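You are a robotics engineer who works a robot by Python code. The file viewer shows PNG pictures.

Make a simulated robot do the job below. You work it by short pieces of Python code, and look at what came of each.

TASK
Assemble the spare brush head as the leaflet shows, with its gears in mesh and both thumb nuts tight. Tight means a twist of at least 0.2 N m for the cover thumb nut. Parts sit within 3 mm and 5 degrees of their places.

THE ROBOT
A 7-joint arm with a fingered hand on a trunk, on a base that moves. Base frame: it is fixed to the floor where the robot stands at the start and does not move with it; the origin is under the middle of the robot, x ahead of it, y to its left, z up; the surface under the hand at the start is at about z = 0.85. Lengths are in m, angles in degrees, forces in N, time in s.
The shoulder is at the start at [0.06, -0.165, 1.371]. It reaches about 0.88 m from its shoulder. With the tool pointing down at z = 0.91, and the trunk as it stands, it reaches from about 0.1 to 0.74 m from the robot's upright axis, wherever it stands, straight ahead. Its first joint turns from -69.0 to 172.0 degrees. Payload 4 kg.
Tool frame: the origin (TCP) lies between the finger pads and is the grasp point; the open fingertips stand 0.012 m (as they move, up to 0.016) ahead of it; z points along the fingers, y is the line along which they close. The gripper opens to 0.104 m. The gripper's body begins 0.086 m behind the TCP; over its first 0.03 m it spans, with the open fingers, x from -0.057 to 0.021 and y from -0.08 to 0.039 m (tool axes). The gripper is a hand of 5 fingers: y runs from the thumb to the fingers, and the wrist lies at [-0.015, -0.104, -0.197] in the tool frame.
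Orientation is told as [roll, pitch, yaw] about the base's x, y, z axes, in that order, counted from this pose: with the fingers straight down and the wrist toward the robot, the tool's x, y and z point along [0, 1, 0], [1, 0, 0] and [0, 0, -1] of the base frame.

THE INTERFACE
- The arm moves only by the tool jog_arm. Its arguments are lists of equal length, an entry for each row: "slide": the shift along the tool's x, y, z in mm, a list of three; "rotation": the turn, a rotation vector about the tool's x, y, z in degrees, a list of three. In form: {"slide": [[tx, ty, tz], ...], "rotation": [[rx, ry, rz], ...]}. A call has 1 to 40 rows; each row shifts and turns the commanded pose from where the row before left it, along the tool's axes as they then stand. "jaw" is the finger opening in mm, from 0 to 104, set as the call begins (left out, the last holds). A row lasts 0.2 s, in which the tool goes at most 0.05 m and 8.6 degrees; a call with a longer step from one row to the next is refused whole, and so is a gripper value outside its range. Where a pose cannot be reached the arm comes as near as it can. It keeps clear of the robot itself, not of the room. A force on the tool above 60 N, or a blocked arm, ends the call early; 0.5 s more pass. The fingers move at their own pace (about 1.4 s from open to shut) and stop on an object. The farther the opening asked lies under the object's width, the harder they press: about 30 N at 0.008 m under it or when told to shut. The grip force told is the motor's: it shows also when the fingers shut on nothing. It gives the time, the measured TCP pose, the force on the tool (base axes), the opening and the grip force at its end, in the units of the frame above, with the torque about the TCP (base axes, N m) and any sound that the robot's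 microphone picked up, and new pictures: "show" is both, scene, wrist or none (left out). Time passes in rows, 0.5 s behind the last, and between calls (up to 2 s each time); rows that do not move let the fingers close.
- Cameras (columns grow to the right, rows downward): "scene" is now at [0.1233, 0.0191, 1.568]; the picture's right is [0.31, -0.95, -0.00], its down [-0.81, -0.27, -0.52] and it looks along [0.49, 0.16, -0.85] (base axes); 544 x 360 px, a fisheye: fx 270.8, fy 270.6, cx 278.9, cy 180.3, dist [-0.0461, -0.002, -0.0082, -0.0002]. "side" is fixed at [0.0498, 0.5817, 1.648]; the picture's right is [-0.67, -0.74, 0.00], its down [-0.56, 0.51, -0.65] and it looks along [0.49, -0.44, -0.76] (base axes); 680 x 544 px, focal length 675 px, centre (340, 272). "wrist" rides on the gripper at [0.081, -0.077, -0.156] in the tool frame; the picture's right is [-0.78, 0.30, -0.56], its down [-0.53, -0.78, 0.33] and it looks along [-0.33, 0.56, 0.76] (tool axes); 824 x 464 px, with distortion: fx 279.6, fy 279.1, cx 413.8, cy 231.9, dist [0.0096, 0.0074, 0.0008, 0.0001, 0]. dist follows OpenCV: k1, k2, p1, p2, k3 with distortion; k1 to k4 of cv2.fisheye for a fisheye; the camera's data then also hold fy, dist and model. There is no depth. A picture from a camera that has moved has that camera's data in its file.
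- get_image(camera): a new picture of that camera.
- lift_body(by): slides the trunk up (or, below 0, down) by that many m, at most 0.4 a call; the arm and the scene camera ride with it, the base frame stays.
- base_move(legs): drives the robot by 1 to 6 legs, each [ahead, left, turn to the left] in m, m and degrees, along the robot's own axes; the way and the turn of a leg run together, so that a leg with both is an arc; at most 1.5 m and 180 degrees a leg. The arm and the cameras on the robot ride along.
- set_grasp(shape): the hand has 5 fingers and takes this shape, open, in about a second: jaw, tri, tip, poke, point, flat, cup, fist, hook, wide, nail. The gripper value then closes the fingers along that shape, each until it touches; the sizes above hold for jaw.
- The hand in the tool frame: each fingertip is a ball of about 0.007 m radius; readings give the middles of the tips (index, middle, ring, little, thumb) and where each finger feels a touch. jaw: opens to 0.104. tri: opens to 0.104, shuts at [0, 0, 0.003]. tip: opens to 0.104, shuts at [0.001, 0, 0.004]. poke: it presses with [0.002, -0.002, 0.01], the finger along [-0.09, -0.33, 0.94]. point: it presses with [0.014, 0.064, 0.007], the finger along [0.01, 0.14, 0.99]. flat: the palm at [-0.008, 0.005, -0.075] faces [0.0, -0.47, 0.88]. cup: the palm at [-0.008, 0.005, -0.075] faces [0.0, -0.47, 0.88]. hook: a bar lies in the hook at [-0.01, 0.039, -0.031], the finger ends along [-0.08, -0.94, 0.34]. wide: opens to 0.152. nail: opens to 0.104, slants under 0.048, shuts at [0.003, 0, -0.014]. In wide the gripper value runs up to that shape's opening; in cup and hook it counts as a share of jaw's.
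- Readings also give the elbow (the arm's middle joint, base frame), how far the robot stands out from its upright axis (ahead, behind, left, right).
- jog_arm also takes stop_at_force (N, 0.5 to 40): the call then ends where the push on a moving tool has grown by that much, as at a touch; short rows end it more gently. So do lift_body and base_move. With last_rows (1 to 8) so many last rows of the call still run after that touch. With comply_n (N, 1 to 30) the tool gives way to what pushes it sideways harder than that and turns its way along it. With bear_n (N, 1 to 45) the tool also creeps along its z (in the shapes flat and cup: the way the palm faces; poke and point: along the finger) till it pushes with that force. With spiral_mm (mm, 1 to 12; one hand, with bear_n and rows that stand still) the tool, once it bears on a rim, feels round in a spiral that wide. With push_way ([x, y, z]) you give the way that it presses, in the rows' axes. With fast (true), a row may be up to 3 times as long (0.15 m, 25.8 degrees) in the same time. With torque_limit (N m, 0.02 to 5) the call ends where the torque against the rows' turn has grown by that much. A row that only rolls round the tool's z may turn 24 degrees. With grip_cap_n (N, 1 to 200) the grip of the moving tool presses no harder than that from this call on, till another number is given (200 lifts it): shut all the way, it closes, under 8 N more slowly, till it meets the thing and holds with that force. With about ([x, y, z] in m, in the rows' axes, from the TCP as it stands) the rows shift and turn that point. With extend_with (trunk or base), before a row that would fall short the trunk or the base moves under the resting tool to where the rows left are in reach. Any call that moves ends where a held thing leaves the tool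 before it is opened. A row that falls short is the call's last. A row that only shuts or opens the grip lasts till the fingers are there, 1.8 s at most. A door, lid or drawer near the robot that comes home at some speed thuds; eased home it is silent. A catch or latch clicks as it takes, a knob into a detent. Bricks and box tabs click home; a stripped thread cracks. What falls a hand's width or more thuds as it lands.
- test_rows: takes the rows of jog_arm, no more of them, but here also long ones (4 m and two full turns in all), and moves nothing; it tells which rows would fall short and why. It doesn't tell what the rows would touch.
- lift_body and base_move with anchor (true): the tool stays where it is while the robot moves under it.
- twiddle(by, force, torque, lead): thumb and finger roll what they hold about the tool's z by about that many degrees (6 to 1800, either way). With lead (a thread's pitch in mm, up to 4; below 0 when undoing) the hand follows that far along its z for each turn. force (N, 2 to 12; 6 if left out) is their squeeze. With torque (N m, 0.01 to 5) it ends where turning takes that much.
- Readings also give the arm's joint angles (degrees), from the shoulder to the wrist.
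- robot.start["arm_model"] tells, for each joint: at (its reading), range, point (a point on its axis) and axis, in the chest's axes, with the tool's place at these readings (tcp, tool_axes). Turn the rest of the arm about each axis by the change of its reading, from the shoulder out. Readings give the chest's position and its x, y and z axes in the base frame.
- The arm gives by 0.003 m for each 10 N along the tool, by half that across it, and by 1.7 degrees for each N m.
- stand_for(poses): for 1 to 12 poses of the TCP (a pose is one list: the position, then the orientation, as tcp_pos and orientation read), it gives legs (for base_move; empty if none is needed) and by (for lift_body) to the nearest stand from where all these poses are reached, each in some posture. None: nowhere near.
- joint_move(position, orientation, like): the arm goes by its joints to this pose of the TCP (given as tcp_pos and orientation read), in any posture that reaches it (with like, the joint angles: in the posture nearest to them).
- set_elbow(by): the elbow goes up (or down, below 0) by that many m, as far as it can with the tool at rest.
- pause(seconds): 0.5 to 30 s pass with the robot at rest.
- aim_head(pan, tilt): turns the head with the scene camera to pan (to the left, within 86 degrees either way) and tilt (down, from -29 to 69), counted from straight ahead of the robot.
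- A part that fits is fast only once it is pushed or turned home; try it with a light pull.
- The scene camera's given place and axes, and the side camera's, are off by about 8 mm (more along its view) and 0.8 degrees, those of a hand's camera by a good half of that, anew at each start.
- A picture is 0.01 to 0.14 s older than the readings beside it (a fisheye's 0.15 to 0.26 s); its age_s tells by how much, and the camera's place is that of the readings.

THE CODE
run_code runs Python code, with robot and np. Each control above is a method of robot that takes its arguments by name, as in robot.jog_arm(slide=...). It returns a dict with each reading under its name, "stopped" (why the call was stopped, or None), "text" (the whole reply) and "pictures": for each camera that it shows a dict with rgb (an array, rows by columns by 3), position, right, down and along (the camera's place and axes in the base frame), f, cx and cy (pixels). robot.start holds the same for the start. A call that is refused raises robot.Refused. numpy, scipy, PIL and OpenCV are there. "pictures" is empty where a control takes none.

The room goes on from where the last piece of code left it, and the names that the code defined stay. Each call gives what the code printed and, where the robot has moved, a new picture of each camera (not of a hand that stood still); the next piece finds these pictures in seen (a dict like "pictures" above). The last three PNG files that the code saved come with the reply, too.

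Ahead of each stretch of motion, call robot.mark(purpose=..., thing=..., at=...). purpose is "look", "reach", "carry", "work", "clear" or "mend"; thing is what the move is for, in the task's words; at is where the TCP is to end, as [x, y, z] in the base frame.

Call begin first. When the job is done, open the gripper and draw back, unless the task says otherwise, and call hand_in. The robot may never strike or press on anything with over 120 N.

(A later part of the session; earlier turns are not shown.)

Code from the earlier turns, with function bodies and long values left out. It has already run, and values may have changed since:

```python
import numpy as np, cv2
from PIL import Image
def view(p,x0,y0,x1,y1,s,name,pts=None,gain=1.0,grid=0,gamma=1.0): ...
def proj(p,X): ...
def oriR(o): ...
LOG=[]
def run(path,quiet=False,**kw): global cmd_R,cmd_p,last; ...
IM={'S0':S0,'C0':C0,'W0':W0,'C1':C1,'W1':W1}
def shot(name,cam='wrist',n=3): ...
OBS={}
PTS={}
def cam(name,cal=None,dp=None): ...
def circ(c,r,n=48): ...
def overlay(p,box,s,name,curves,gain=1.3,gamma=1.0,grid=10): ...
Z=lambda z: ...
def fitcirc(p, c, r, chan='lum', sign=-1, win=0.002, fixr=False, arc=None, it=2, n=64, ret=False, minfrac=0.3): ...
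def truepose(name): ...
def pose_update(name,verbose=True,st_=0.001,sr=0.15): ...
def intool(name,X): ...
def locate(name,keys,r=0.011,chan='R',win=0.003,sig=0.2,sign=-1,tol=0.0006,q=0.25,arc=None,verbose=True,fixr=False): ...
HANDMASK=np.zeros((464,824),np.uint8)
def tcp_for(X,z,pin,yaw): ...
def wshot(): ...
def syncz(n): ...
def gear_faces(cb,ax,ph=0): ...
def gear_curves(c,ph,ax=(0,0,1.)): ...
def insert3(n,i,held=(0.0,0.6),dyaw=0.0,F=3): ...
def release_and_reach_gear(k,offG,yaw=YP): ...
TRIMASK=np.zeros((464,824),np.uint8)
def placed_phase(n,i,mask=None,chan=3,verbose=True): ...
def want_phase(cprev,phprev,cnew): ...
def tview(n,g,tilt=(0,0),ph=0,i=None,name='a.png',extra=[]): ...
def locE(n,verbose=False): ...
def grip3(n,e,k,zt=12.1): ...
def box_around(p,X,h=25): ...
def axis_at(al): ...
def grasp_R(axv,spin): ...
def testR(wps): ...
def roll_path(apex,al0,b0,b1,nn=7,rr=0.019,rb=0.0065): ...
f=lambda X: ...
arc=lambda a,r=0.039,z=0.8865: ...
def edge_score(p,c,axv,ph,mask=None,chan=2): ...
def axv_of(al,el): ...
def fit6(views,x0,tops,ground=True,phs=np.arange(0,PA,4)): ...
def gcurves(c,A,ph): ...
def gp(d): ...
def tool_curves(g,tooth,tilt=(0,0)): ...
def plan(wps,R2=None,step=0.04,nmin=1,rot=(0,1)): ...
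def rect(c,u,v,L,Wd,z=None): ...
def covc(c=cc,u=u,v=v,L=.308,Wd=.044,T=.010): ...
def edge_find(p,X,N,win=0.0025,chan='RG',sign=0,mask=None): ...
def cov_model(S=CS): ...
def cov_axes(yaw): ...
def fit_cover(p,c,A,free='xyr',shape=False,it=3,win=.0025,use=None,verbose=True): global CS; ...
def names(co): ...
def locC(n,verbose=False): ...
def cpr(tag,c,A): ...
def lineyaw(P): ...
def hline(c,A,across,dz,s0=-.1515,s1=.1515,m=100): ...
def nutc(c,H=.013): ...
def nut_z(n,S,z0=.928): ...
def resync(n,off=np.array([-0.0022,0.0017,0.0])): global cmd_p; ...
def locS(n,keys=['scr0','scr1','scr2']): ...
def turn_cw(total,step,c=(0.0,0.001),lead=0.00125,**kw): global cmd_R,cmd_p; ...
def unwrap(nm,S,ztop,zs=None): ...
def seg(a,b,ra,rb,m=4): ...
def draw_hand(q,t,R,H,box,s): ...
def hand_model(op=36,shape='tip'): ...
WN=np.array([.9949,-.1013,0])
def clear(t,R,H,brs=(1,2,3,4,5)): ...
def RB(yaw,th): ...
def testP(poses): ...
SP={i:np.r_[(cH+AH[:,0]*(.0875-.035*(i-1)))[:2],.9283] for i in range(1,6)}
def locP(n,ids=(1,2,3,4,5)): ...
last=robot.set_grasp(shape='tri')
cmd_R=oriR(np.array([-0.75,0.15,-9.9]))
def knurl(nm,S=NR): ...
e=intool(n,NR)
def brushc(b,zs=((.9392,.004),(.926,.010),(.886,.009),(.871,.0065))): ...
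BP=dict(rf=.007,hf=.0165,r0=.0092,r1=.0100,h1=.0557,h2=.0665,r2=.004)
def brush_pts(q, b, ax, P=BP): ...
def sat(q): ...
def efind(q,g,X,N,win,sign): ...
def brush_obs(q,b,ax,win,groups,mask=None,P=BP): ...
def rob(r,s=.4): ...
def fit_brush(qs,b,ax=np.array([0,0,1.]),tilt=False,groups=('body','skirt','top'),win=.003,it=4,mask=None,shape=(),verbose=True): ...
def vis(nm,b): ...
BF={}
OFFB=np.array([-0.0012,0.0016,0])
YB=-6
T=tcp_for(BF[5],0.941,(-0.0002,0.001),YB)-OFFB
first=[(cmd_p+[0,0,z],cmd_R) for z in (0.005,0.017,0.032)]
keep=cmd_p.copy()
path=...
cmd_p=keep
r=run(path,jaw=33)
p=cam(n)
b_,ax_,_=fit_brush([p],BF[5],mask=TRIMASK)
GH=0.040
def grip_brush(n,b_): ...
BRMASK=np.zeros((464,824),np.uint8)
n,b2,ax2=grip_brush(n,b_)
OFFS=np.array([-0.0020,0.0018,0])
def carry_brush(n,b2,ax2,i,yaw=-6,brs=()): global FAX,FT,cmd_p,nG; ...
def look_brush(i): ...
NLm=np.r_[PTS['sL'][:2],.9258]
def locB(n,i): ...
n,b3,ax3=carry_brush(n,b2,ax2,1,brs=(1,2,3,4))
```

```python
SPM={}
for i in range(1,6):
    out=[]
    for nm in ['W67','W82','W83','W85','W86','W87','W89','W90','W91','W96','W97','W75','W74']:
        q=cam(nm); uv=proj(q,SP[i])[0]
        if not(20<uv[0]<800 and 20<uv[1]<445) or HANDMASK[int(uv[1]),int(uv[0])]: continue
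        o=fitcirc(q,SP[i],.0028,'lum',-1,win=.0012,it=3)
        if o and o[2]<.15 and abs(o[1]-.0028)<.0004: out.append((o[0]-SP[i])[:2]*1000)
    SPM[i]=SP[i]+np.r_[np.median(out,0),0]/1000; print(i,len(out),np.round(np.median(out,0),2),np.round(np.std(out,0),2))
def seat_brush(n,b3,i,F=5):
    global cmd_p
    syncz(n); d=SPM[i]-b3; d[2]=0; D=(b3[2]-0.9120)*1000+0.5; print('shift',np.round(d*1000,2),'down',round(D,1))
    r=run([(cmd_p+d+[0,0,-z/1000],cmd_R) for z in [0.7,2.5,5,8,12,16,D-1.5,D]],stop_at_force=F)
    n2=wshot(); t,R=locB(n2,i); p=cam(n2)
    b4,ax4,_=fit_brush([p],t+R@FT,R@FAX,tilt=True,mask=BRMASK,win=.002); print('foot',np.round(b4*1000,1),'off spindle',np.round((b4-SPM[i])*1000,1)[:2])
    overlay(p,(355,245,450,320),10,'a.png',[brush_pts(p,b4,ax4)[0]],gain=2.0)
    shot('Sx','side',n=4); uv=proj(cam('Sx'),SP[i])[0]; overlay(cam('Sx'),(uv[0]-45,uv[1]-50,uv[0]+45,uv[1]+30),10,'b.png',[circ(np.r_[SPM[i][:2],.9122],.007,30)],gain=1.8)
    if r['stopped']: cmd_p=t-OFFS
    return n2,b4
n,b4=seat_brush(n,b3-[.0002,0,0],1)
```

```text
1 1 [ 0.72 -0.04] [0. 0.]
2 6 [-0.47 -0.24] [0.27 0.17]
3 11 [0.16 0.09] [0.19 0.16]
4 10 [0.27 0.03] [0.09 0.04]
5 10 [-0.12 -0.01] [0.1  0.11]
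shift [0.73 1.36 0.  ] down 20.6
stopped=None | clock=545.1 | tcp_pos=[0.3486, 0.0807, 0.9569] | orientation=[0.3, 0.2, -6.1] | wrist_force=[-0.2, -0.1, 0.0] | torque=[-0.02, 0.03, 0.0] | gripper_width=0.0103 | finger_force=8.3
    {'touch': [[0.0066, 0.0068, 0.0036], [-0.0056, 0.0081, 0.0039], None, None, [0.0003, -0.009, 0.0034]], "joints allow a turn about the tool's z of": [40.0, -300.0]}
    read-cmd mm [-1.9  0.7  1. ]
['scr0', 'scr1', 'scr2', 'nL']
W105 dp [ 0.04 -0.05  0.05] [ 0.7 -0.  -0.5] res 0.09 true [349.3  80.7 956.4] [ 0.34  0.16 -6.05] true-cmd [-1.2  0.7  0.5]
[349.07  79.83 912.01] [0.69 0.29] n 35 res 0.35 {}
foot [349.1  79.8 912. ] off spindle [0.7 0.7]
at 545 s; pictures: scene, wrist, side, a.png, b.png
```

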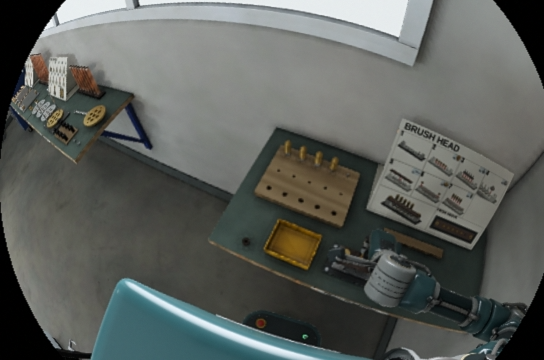

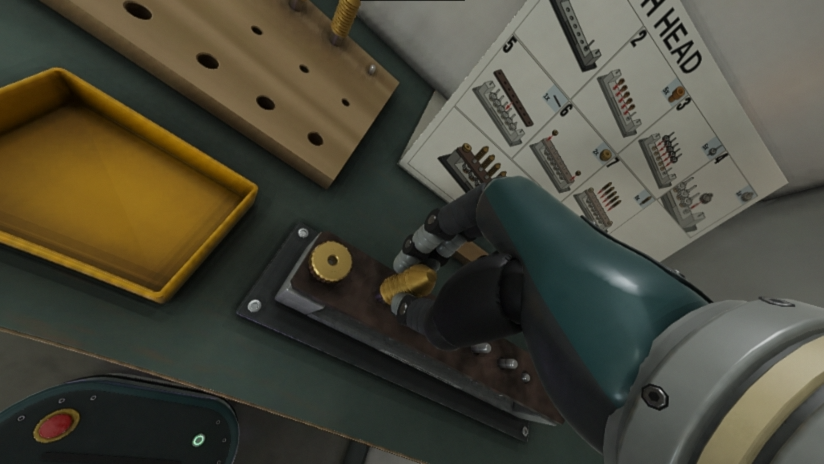

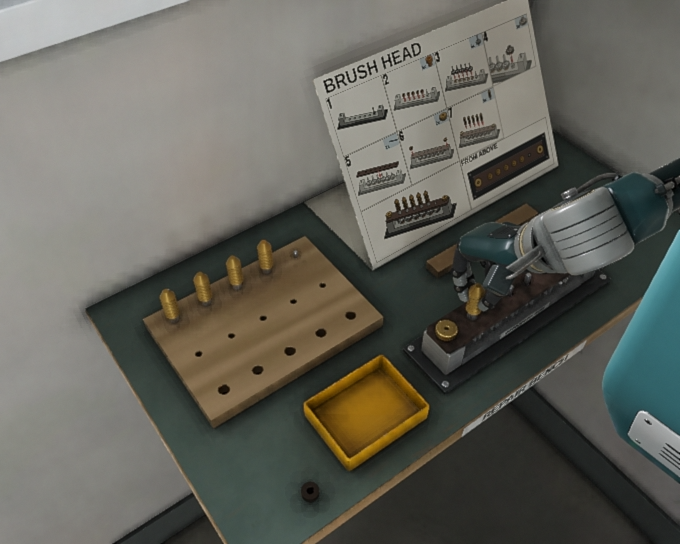

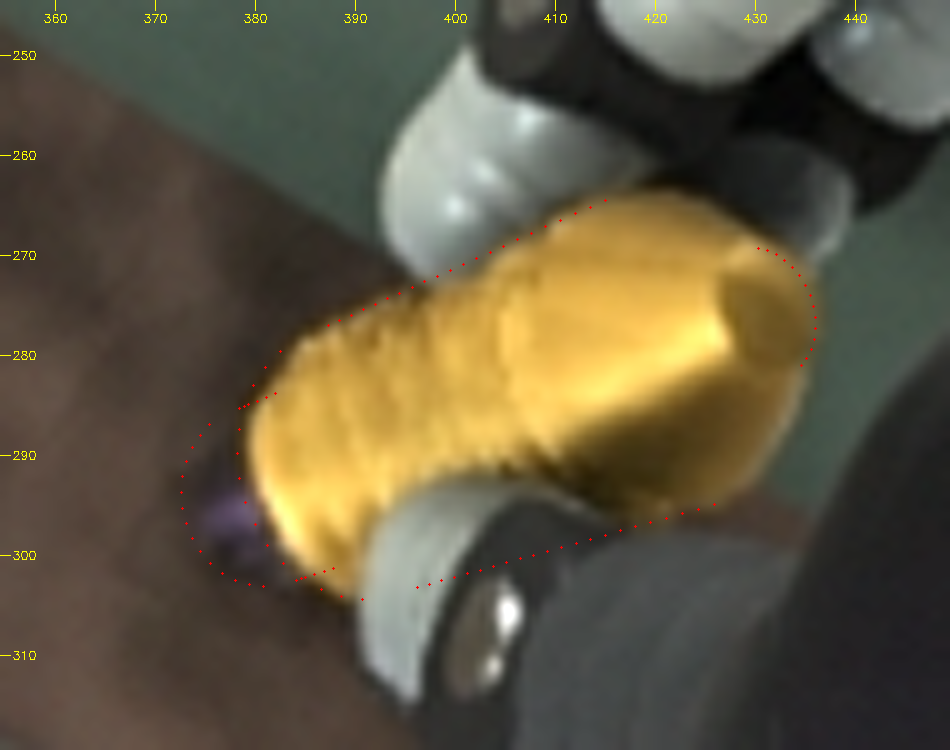

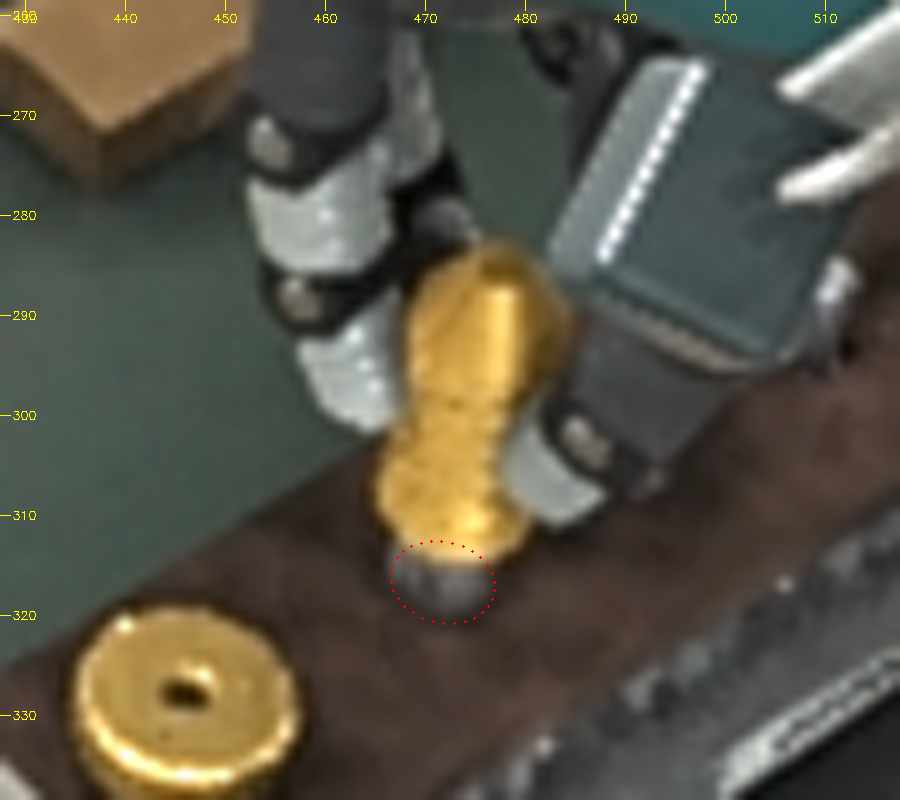

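```python
r=run([(cmd_p+[-.0003,-.0003,-z/1000],cmd_R) for z in [1,2,3,4,5]],stop_at_force=5); print(r.get('sound'))
n=wshot(); t,R=locB(n,1); p=cam(n); print((t+R@FT)*1000)
Image.fromarray(np.hstack([view(IM[k],355,245,450,320,8,None,gain=2.0,grid=10) for k in ('W105',n)])).save('a.png')
```

```text
stopped=stopped in row 4: the force on the tool changed by as much as was asked; the commanded pose now lies on the row's line, as far along as the tool got | clock=546.3 | tcp_pos=[0.3486, 0.0802, 0.9571] | orientation=[0.3, 0.3, -6.1] | wrist_force=[0.3, -0.4, 2.1] | torque=[0.04, 0.02, -0.01] | gripper_width=0.0103 | finger_force=7.9
    {'touch': [[0.0055, 0.0065, 0.0039], [-0.0053, 0.008, 0.0032], None, None, [0.0008, -0.0092, 0.0033]], "joints allow a turn about the tool's z of": [40.0, -300.0], 'heard': 'snap', 'stopped in row 4': "the force on the tool changed by as much as was asked; the commanded pose now lies on the row's line, as far along as the tool got"}
    read-cmd mm [-1.6  0.5  6.2]
None
['e3', 'e5', 'scr0', 'scr1', 'scr2', 'nL']
W106 dp [ 0.08 -0.07  0.1 ] [ 0.9  0.2 -0.3] res 0.37 true [349.5  80.4 956.8] [ 0.39  0.24 -6.  ] true-cmd [-0.7  0.7  5.9]
[349.2341  79.5165 912.3954]
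at 546 s; pictures: scene, wrist, side, a.png
```

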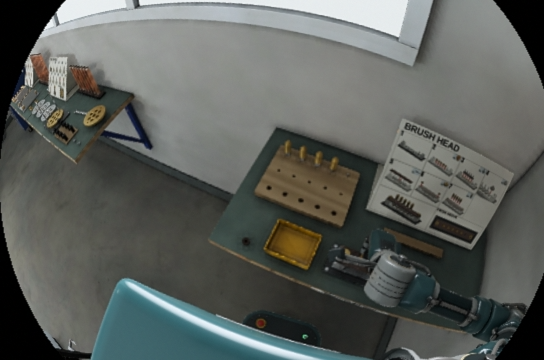

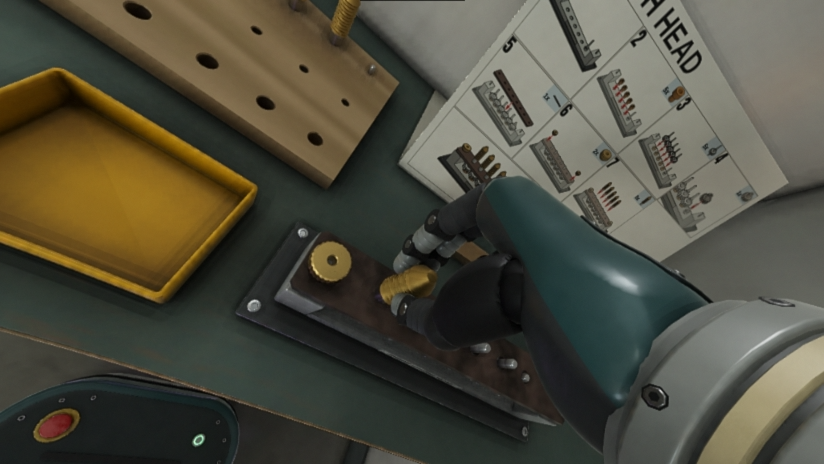

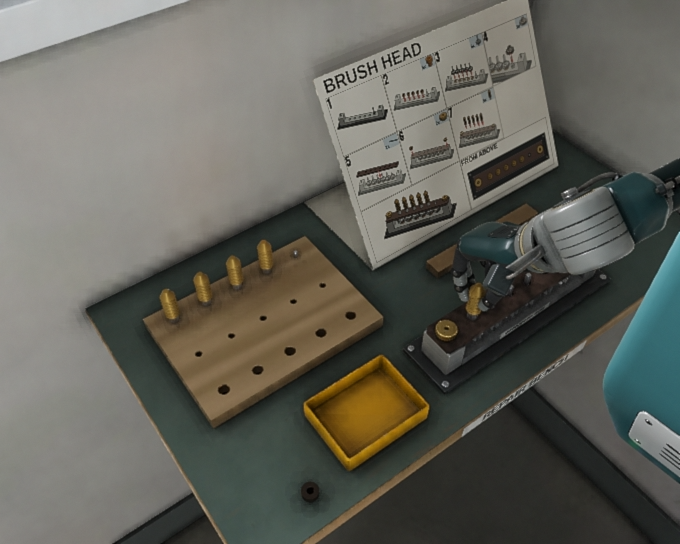

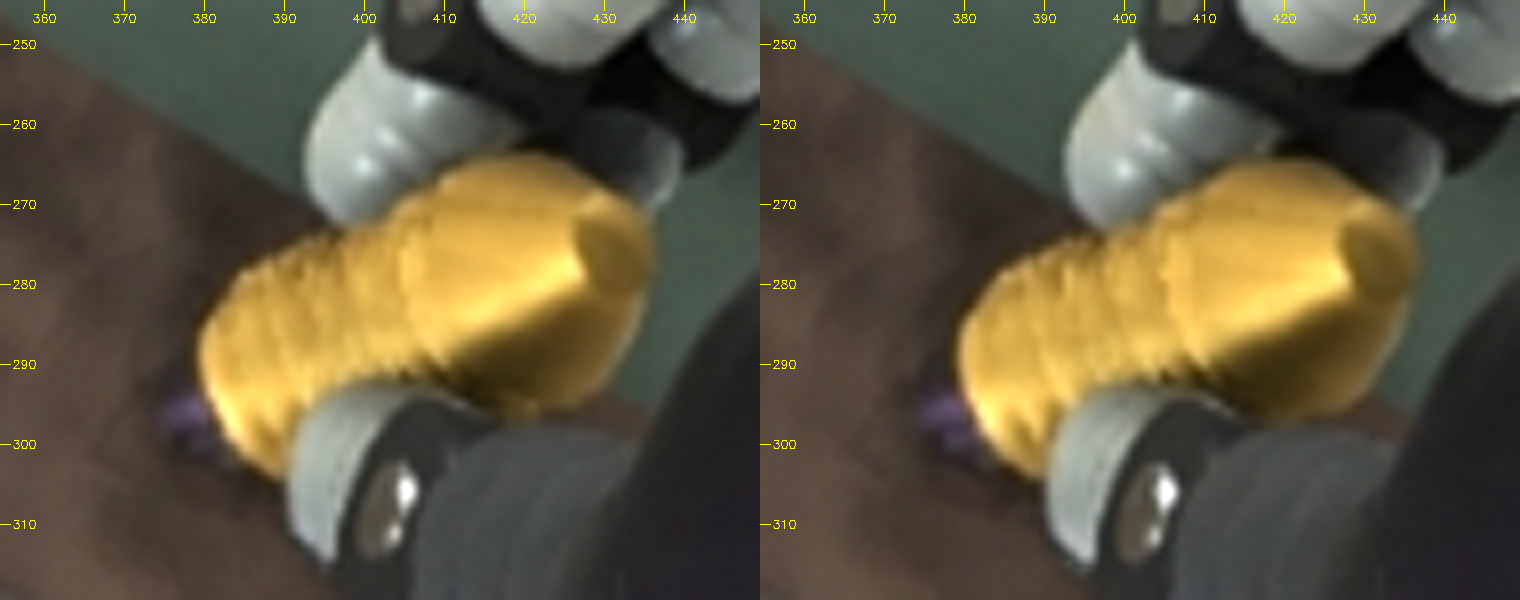

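```python
for cp,kw,r_ in LOG:
    if r_.get('heard'): print(r_['clock'],r_['heard'],r_['tcp_pos'],r_['wrist_force'],kw)
print()
for cp,kw,r_ in LOG:
    if r_['clock']<130 and r_['tcp_pos'][0]<.36 and r_['tcp_pos'][2]<.87: print(r_['clock'],r_['tcp_pos'],r_['wrist_force'],r_.get('mean force'),kw,(r_['stopped'] or '')[:20])
```

```text
546.3 snap [0.3486, 0.0802, 0.9571] [0.3, -0.4, 2.1] {'stop_at_force': 5}

17.2 [0.3484, 0.0782, 0.8644] [-0.2, 0.3, 0.8] None {'stop_at_force': 4} stopped in row 6: th
19.1 [0.3472, 0.0791, 0.8659] [0.2, -0.2, 0.4] None {'jaw': 34} 
29.3 [0.3446, 0.0432, 0.8664] [-0.1, -0.7, 2.5] None {'stop_at_force': 4} 
31.0 [0.3442, 0.0427, 0.8644] [-0.2, 0.6, 0.3] None {'jaw': 34} 
42.3 [0.3401, 0.0075, 0.8656] [-0.2, -0.2, 2.2] None {'stop_at_force': 4} 
44.0 [0.34, 0.0075, 0.8653] [-0.4, 0.5, -0.1] None {'jaw': 34} 
56.1 [0.3375, -0.0271, 0.8676] [-0.3, 0.9, 1.4] None {'stop_at_force': 4} 
57.8 [0.3373, -0.0274, 0.8678] [-0.2, -0.5, 0.6] None {'jaw': 34} 
71.4 [0.3342, -0.0618, 0.8662] [1.5, 1.0, 0.0] None {'stop_at_force': 4} 
73.1 [0.3345, -0.0607, 0.8664] [-0.6, -0.3, -0.2] None {'jaw': 32}
at 546 s; pictures: none, as the robot has not moved
```

```python
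def next_brush(n,j,brs):
    global cmd_p
    t,R=truepose(n); cmd_p[2]=t[2]-0.001
    robot.mark(purpose='clear',thing='brush',at=(cmd_p+[0.01,0,0.045]).tolist())
    r=run([(cmd_p+Z(.0005),cmd_R)],jaw=33,quiet=True)
    T=tcp_for(BF[j],0.941,(-0.0002,0.001),YB)-OFFB
    robot.mark(purpose='reach',thing='brush',at=[T[0],T[1],0.915])
    first=[(cmd_p+Z(z),cmd_R) for z in (0.006,0.02,0.036)]
    keep=cmd_p.copy(); cmd_p=first[-1][0].copy()
    path=first+plan([keep+WN*.025+Z(.05),np.r_[((keep+T)/2)[:2],1.0],T-WN*.05+Z(.04),T-WN*.004+Z(.02),T],oriR([0,0,YB]),0.036); cmd_p=keep
    mc=min(min(v[0] for v in clear(a+OFFB,b,hand_model(33,'tri'),brs).values()) for a,b in path); print(len(path),'min clearance',mc); assert mc>5
    r=run(path); assert not r['stopped']
    n=wshot(); p=cam(n)
    b_,ax_,_=fit_brush([p],BF[j],mask=TRIMASK); print('vs map',np.round((b_-BF[j])*1000,2),'in tool',intool(n,b_+Z(GH)))
    overlay(p,(330,220,470,340),7,'b.png',[brush_pts(p,b_,ax_)[0]],gain=1.7)
    return n,b_
n,b_=next_brush(n,4,(1,2,3,4))
e=intool(n,b_+Z(GH)); assert np.hypot(e[0],e[1]-1)<3.5 and np.linalg.norm(b_-BF[4])<.002
n,b2,ax2=grip_brush(n,b_)
```

```text
16 min clearance 8.1
stopped=None | clock=551.7 | tcp_pos=[0.6283, 0.216, 0.9428] | orientation=[0.3, 0.1, -6.0] | wrist_force=[-1.2, 0.9, 0.5] | torque=[0.0, -0.01, 0.04] | gripper_width=0.0312 | finger_force=0.1
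    {"joints allow a turn about the tool's z of": [80.0, -110.0]}
    read-cmd mm [-2.7  0.9  1.8]
[628.43 216.75 871.  ] [0. 0.] n 46 res 0.55 {}
vs map [-2.31  0.36  0.  ] in tool [ 0.5929  0.1076 31.8034]
Traceback (most recent call last):
  File "code155", line 18, in <module>
    e=intool(n,b_+Z(GH)); assert np.hypot(e[0],e[1]-1)<3.5 and np.linalg.norm(b_-BF[4])<.002
                                 ^^^^^^^^^^^^^^^^^^^^^^^^^^^^^^^^^^^^^^^^^^^^^^^^^^^^^^^^^^^
AssertionError
at 552 s; pictures: scene, wrist, side, b.png
```

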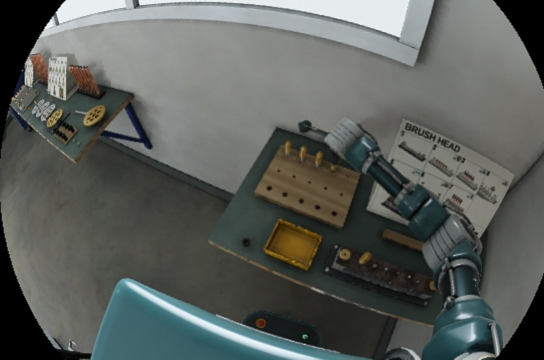

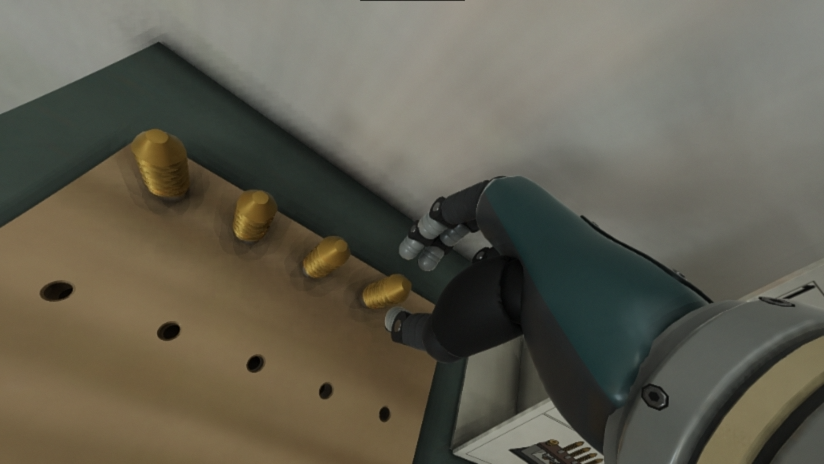

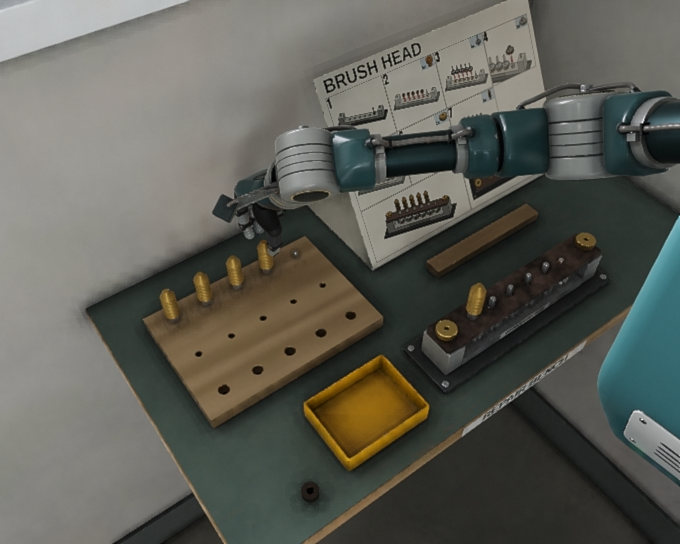

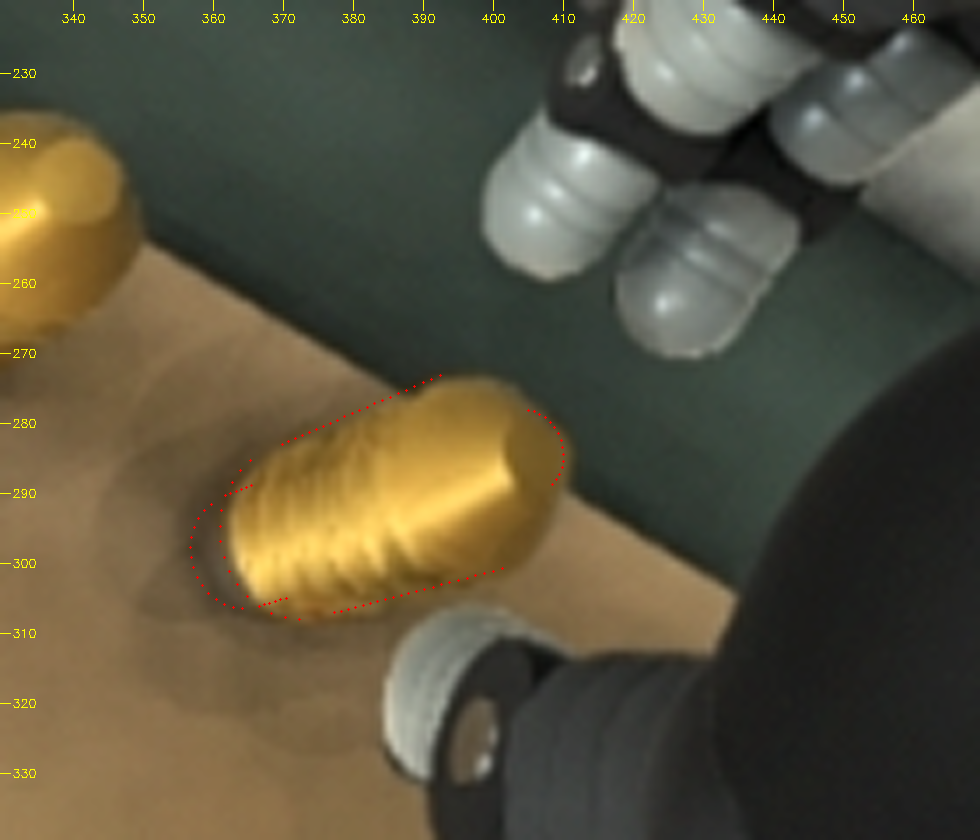

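```python
for j in (1,2,3): BF[j]=BF[j]-WN*.0012
n,b2,ax2=grip_brush(n,b_-[0,.0003,0])
tc=last.get('touch'); assert tc and tc[0] and tc[1] and tc[4]; assert np.hypot(*intool(n,b2)[:2])<3.5
n,b3,ax3=carry_brush(n,b2,ax2,2,brs=(1,2,3))
```

```text
stopped=None | clock=554.5 | tcp_pos=[0.6297, 0.2163, 0.9149] | orientation=[0.4, 0.3, -6.1] | wrist_force=[0.8, 0.9, -0.4] | torque=[0.01, 0.01, -0.01] | gripper_width=0.0092 | finger_force=6.2
    {'mean force': [0.19, 0.06, 0.11], 'touch': [[0.0068, 0.0056, 0.0046], [-0.0055, 0.0073, 0.0041], None, None, [-0.0004, -0.0097, 0.0028]], "joints allow a turn about the tool's z of": [80.0, -100.0]}
    read-cmd mm [-0.6  0.6  0.3]
[[0.0092, 0.0109, 0.0043], [-0.0086, 0.0116, 0.0037], [-0.0253, -0.0065, -0.0604], [-0.0351, -0.0082, -0.0663], [-0.0009, -0.0152, 0.0028]]
[628.49 216.71 871.01] [ 1.32 -0.62] n 35 res 0.29 {}
foot in tool [-0.0277 -1.0183 43.8926] grip point [-0.0797 -0.2684  3.8997]
19 min clearance 27.2
stopped=None | clock=558.8 | tcp_pos=[0.3468, 0.0428, 0.9738] | orientation=[0.4, 0.2, -6.1] | wrist_force=[0.8, -0.2, 0.4] | torque=[0.01, 0.0, -0.03] | gripper_width=0.01 | finger_force=8.3
    {'touch': [[0.006, 0.0066, 0.0041], [-0.006, 0.0076, 0.0026], None, None, [-0.0004, -0.0092, 0.0026]], "joints allow a turn about the tool's z of": [40.0, -60.0]}
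    read-cmd mm [-0.3  0.3 -2.4]
[[0.0095, 0.0111, 0.0039], [-0.0084, 0.011, 0.0038], [-0.0246, -0.0048, -0.067], [-0.0371, -0.0056, -0.071], [-0.0004, -0.015, 0.0027]]
['e3', 'e4', 'scr1', 'scr2', 'nL']
W109 dp [-0.01  0.01  0.09] [-0.3 -0.3  0.9] res 0.26 true [346.5  42.5 974.7] [ 0.39  0.21 -6.01] true-cmd [-0.7  0.  -1.5]
[347.08  42.07 930.78] [-0.29  0.16] n 35 res 0.26 {}
foot in tool [-0.67  0.81 43.89] was [-0.03 -1.02 43.89] foot - spindle top [ 2.95 -2.3   2.48]
at 559 s; pictures: scene, wrist, side, a.png
```

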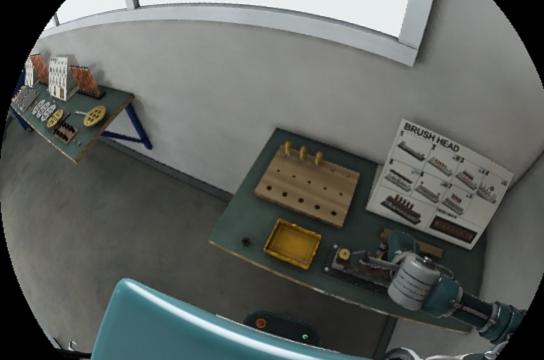

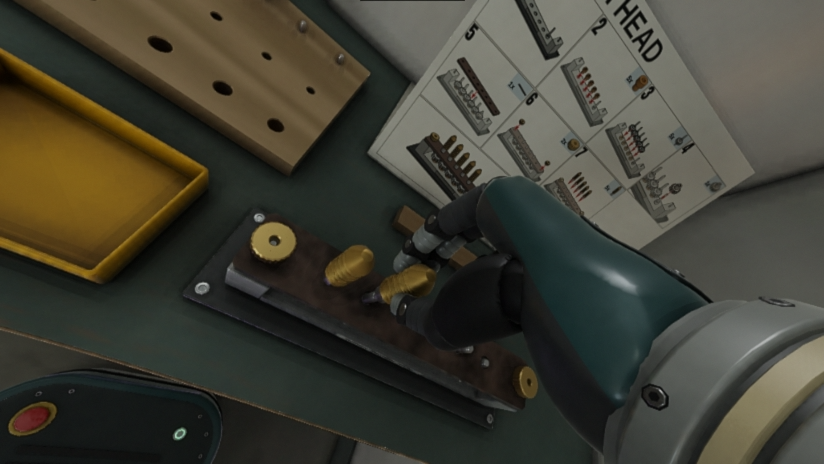

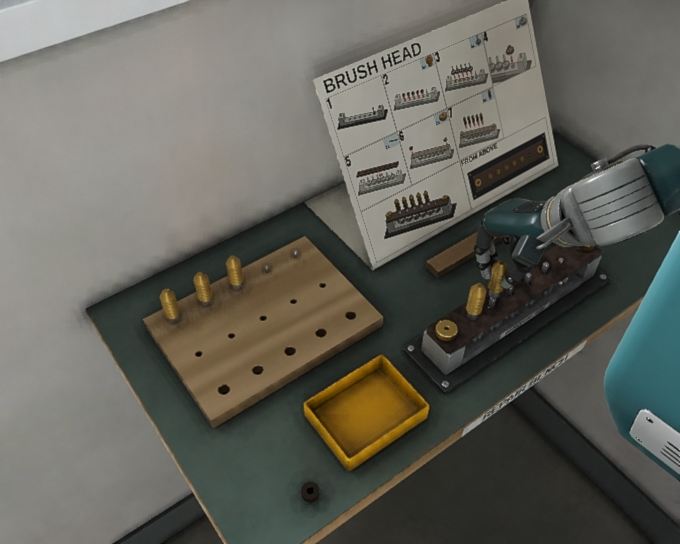

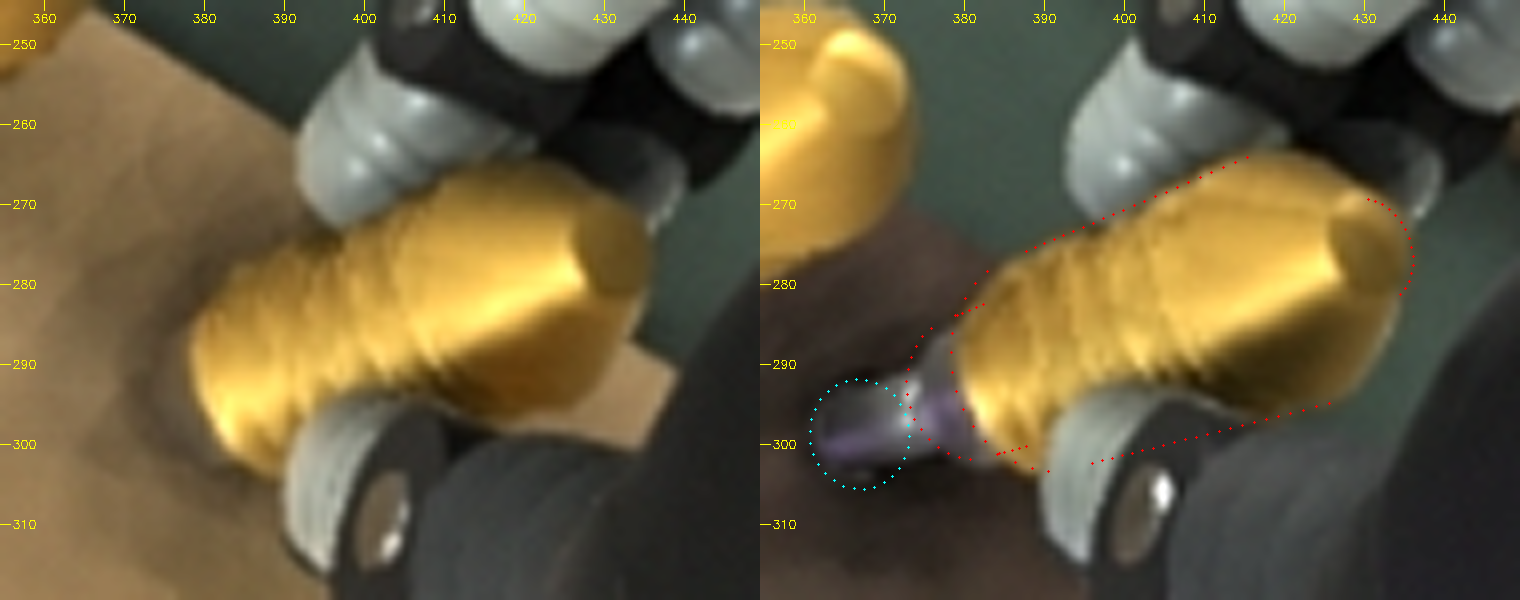

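```python
def seat_brush(n,b3,i,F=6):
    global cmd_p,FT,FAX
    t,R=truepose(n); FT=intool(n,b3)/1000
    syncz(n); d=SPM[i]-b3; d[2]=0; D=(b3[2]-0.9120)*1000; print('shift',np.round(d*1000,2),'down',round(D,1))
    zs=([0,0.4] if np.linalg.norm(d)>.002 else [0.6])+[2.2,5,8.5,12.5,D-2,D,D+1.5,D+3,D+4.5]
    r=run([(cmd_p+d+[0,0,-z/1000],cmd_R) for z in zs],stop_at_force=F,quiet=True); print((r['stopped'] or '')[:18],r['tcp_pos'],r['wrist_force'],'heard',r.get('heard'))
    n2=wshot(); t,R=locB(n2,i); p=cam(n2)
    b4,ax4,_=fit_brush([p],t+R@FT,R@FAX,tilt=True,mask=BRMASK,win=.002); print('foot',np.round(b4*1000,1),'off spindle',np.round((b4-SPM[i])*1000,1)[:2])
    overlay(p,(355,245,450,320),9,'a.png',[brush_pts(p,b4,ax4)[0]],gain=2.0)
    if r['stopped']: cmd_p[2]=t[2]
    return n2,b4,r
n,b4,r=seat_brush(n,b3,2)
```

```text
shift [-3.42  2.06  0.  ] down 18.8
stopped in row 11: [0.3427, 0.0448, 0.9566] [1.5, 0.2, 0.8] heard snap
['e3', 'e4', 'e5', 'scr0', 'scr1', 'scr2', 'nL']
W110 dp [0.06 0.03 0.08] [ 1.3 -0.  -1.1] res 0.31 true [344.   44.8 955.5] [ 0.36  0.14 -6.02] true-cmd [0.3 0.2 4.1]
[342.69  44.67 911.67] [ 1.85 -0.85] n 34 res 0.34 {}
foot [342.7  44.7 911.7] off spindle [-1.   0.5]
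at 562 s; pictures: scene, wrist, side, a.png
```

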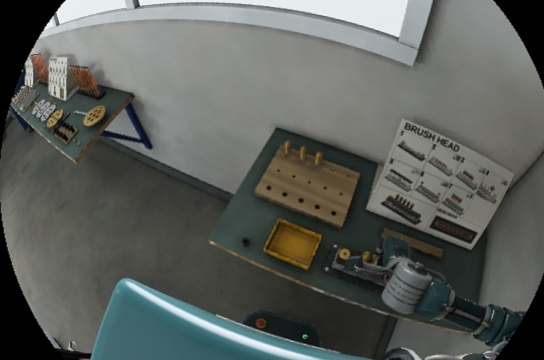

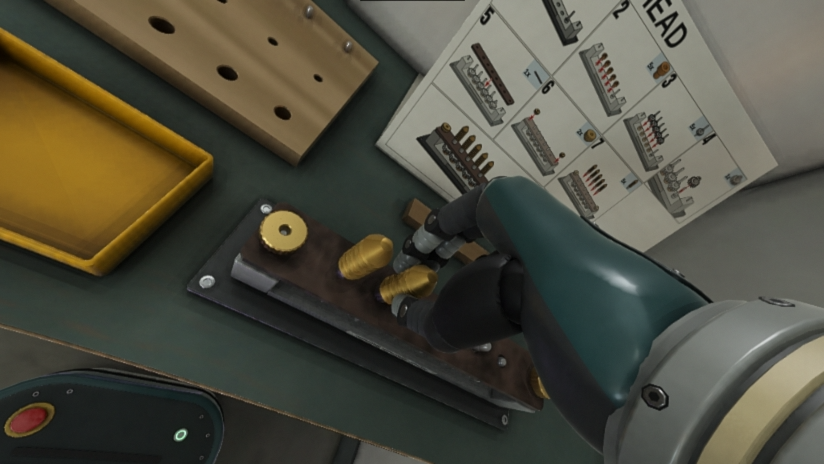

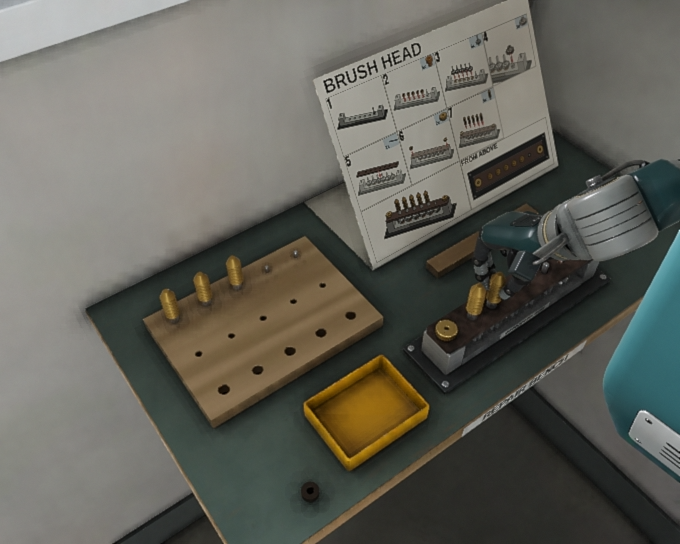

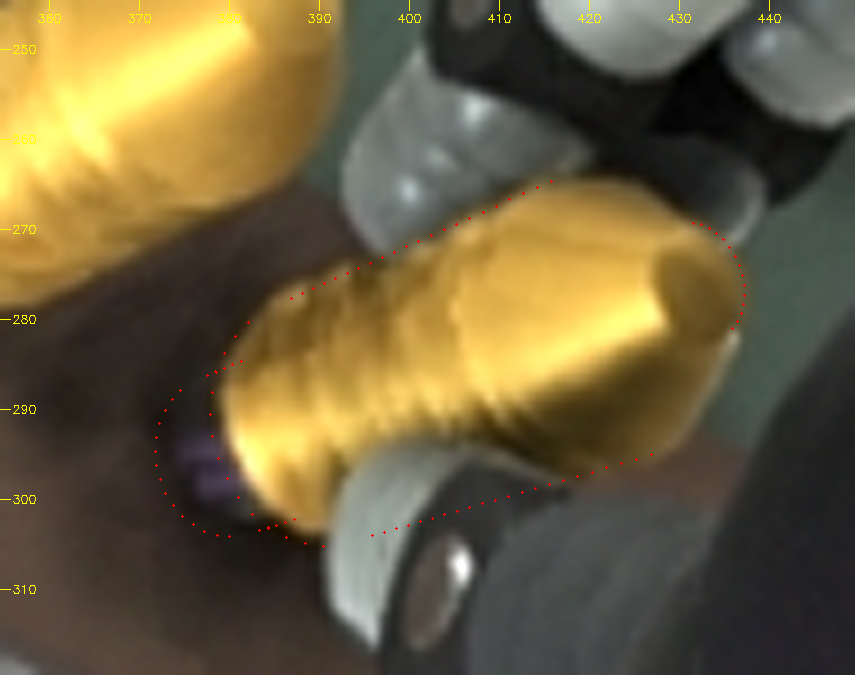

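```python
OFFS=np.array([-0.0012,0.0004,-0.0008]); OFFB=np.array([-0.0020,0.0007,0.001])
def carry_brush(n,b2,ax2,i,yaw=-6,brs=()):
    global cmd_p,FT,FAX,nG
    t,R=truepose(n); FT=intool(n,b2)/1000; FAX=R.T@ax2; nG=n; syncz(n)
    Fm=np.r_[0.5*FT[:2]+0.5*np.array([-.0009,.0012]),FT[2]]
    R2=oriR([0,0,yaw]); T=SPM[i]+Z(.004)-R2@Fm-OFFS
    robot.mark(purpose='carry',thing='brush',at=(T-Z(.021)).tolist())
    first=[(cmd_p+Z(z),cmd_R) for z in (.003,.009,.018)]
    keep=cmd_p.copy(); cmd_p=first[-1][0].copy()
    path=first+plan([keep-WN*.022+Z(.045),np.r_[((keep+T)/2)[:2],1.0],T+WN*.055+Z(.022),T+WN*.008+Z(.012),T],R2,0.033); cmd_p=keep
    mc=min(min(v[0] for v in clear(a+OFFS,b,hand_model(14,'tri'),brs).values()) for a,b in path)
    dn=min(np.linalg.norm((a-SPM[k])[:2]) for a,b in path for k in range(1,i))*1000
    print(len(path),'min clearance',mc,'nearest placed brush axis',round(dn,1)); assert mc>5 and dn>30
    r=run(path); print(r['fingertips']); assert not r['stopped']
    return look_brush(i)
def fetch(n,j,i):
    n,b_=next_brush(n,j,tuple(range(1,j+1)))
    e=intool(n,b_+Z(GH)); assert np.hypot(e[0],e[1]-1)<3.5 and np.linalg.norm(b_-BF[j])<.003
    n,b2,ax2=grip_brush(n,b_-[0,.0003,0])
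    tc=last.get('touch'); assert tc and tc[0] and tc[1] and tc[4]; assert np.hypot(*intool(n,b2)[:2])<3.5
    return carry_brush(n,b2,ax2,i,brs=tuple(range(1,j)))
n,b3,ax3=fetch(n,3,3)
```

```text
18 min clearance 9.8
stopped=None | clock=567.5 | tcp_pos=[0.6348, 0.2698, 0.9412] | orientation=[0.3, 0.2, -6.1] | wrist_force=[-0.2, 0.1, -1.1] | torque=[-0.03, -0.01, -0.03] | gripper_width=0.0321 | finger_force=0.0
    {"joints allow a turn about the tool's z of": [60.0, -100.0]}
    read-cmd mm [-0.8  1.9  1.2]
[635.2  270.35 871.  ] [0. 0.] n 45 res 0.42 {}
vs map [0.63 2.02 0.  ] in tool [ 0.4322  0.4429 30.2013]
stopped=None | clock=570.5 | tcp_pos=[0.6353, 0.2674, 0.9154] | orientation=[0.3, 0.2, -6.1] | wrist_force=[0.2, 1.0, -0.1] | torque=[-0.04, -0.04, -0.01] | gripper_width=0.0104 | finger_force=6.5
    {'mean force': [0.1, 0.05, 0.17], 'touch': [[0.006, 0.0073, 0.0042], [-0.0061, 0.007, 0.0025], None, None, [-0.0002, -0.009, 0.003]], "joints allow a turn about the tool's z of": [60.0, -100.0]}
    read-cmd mm [ 0.1 -0.9  0.8]
[[0.0087, 0.0114, 0.0042], [-0.0085, 0.0111, 0.004], [-0.0252, -0.0069, -0.0607], [-0.0358, -0.0073, -0.0666], [0.0005, -0.0144, 0.0024]]
[634.61 267.45 871.01] [ 0.95 -0.61] n 34 res 0.39 {}
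foot in tool [-0.2558 -0.5345 44.3929] grip point [-0.3971  0.0317  4.3971]
21 min clearance 27.3 nearest placed brush axis 34.3
stopped=None | clock=575.1 | tcp_pos=[0.34, 0.0083, 0.976] | orientation=[0.3, 0.1, -6.1] | wrist_force=[0.2, -1.0, 0.2] | torque=[0.01, -0.02, -0.02] | gripper_width=0.0091 | finger_force=7.9
    {'touch': [[0.0056, 0.0074, 0.0047], [-0.0055, 0.0071, 0.0035], None, None, [0.0004, -0.0095, 0.0034]], "joints allow a turn about the tool's z of": [50.0, -50.0]}
    read-cmd mm [-1.7 -1.6 -1.5]
[[0.0077, 0.0104, 0.0039], [-0.0093, 0.0115, 0.0051], [-0.0254, -0.0044, -0.0649], [-0.0372, -0.0049, -0.0712], [0.0005, -0.0144, 0.0024]]
['scr1', 'scr2', 'nL']
W113 dp [ 0.09 -0.05  0.1 ] [ 0.8  0.9 -0.8] res 0.08 true [340.8   9.2 975.2] [ 0.39  0.05 -6.  ] true-cmd [-0.8 -0.7 -2.3]
[340.59   8.75 930.84] [ 0.32 -0.26] n 34 res 0.33 {}
foot in tool [-0.73 -0.15 44.4 ] was [-0.26 -0.53 44.39] foot - spindle top [ 0.02 -0.81  2.54]
at 575 s; pictures: scene, wrist, side, b.png, a.png
```

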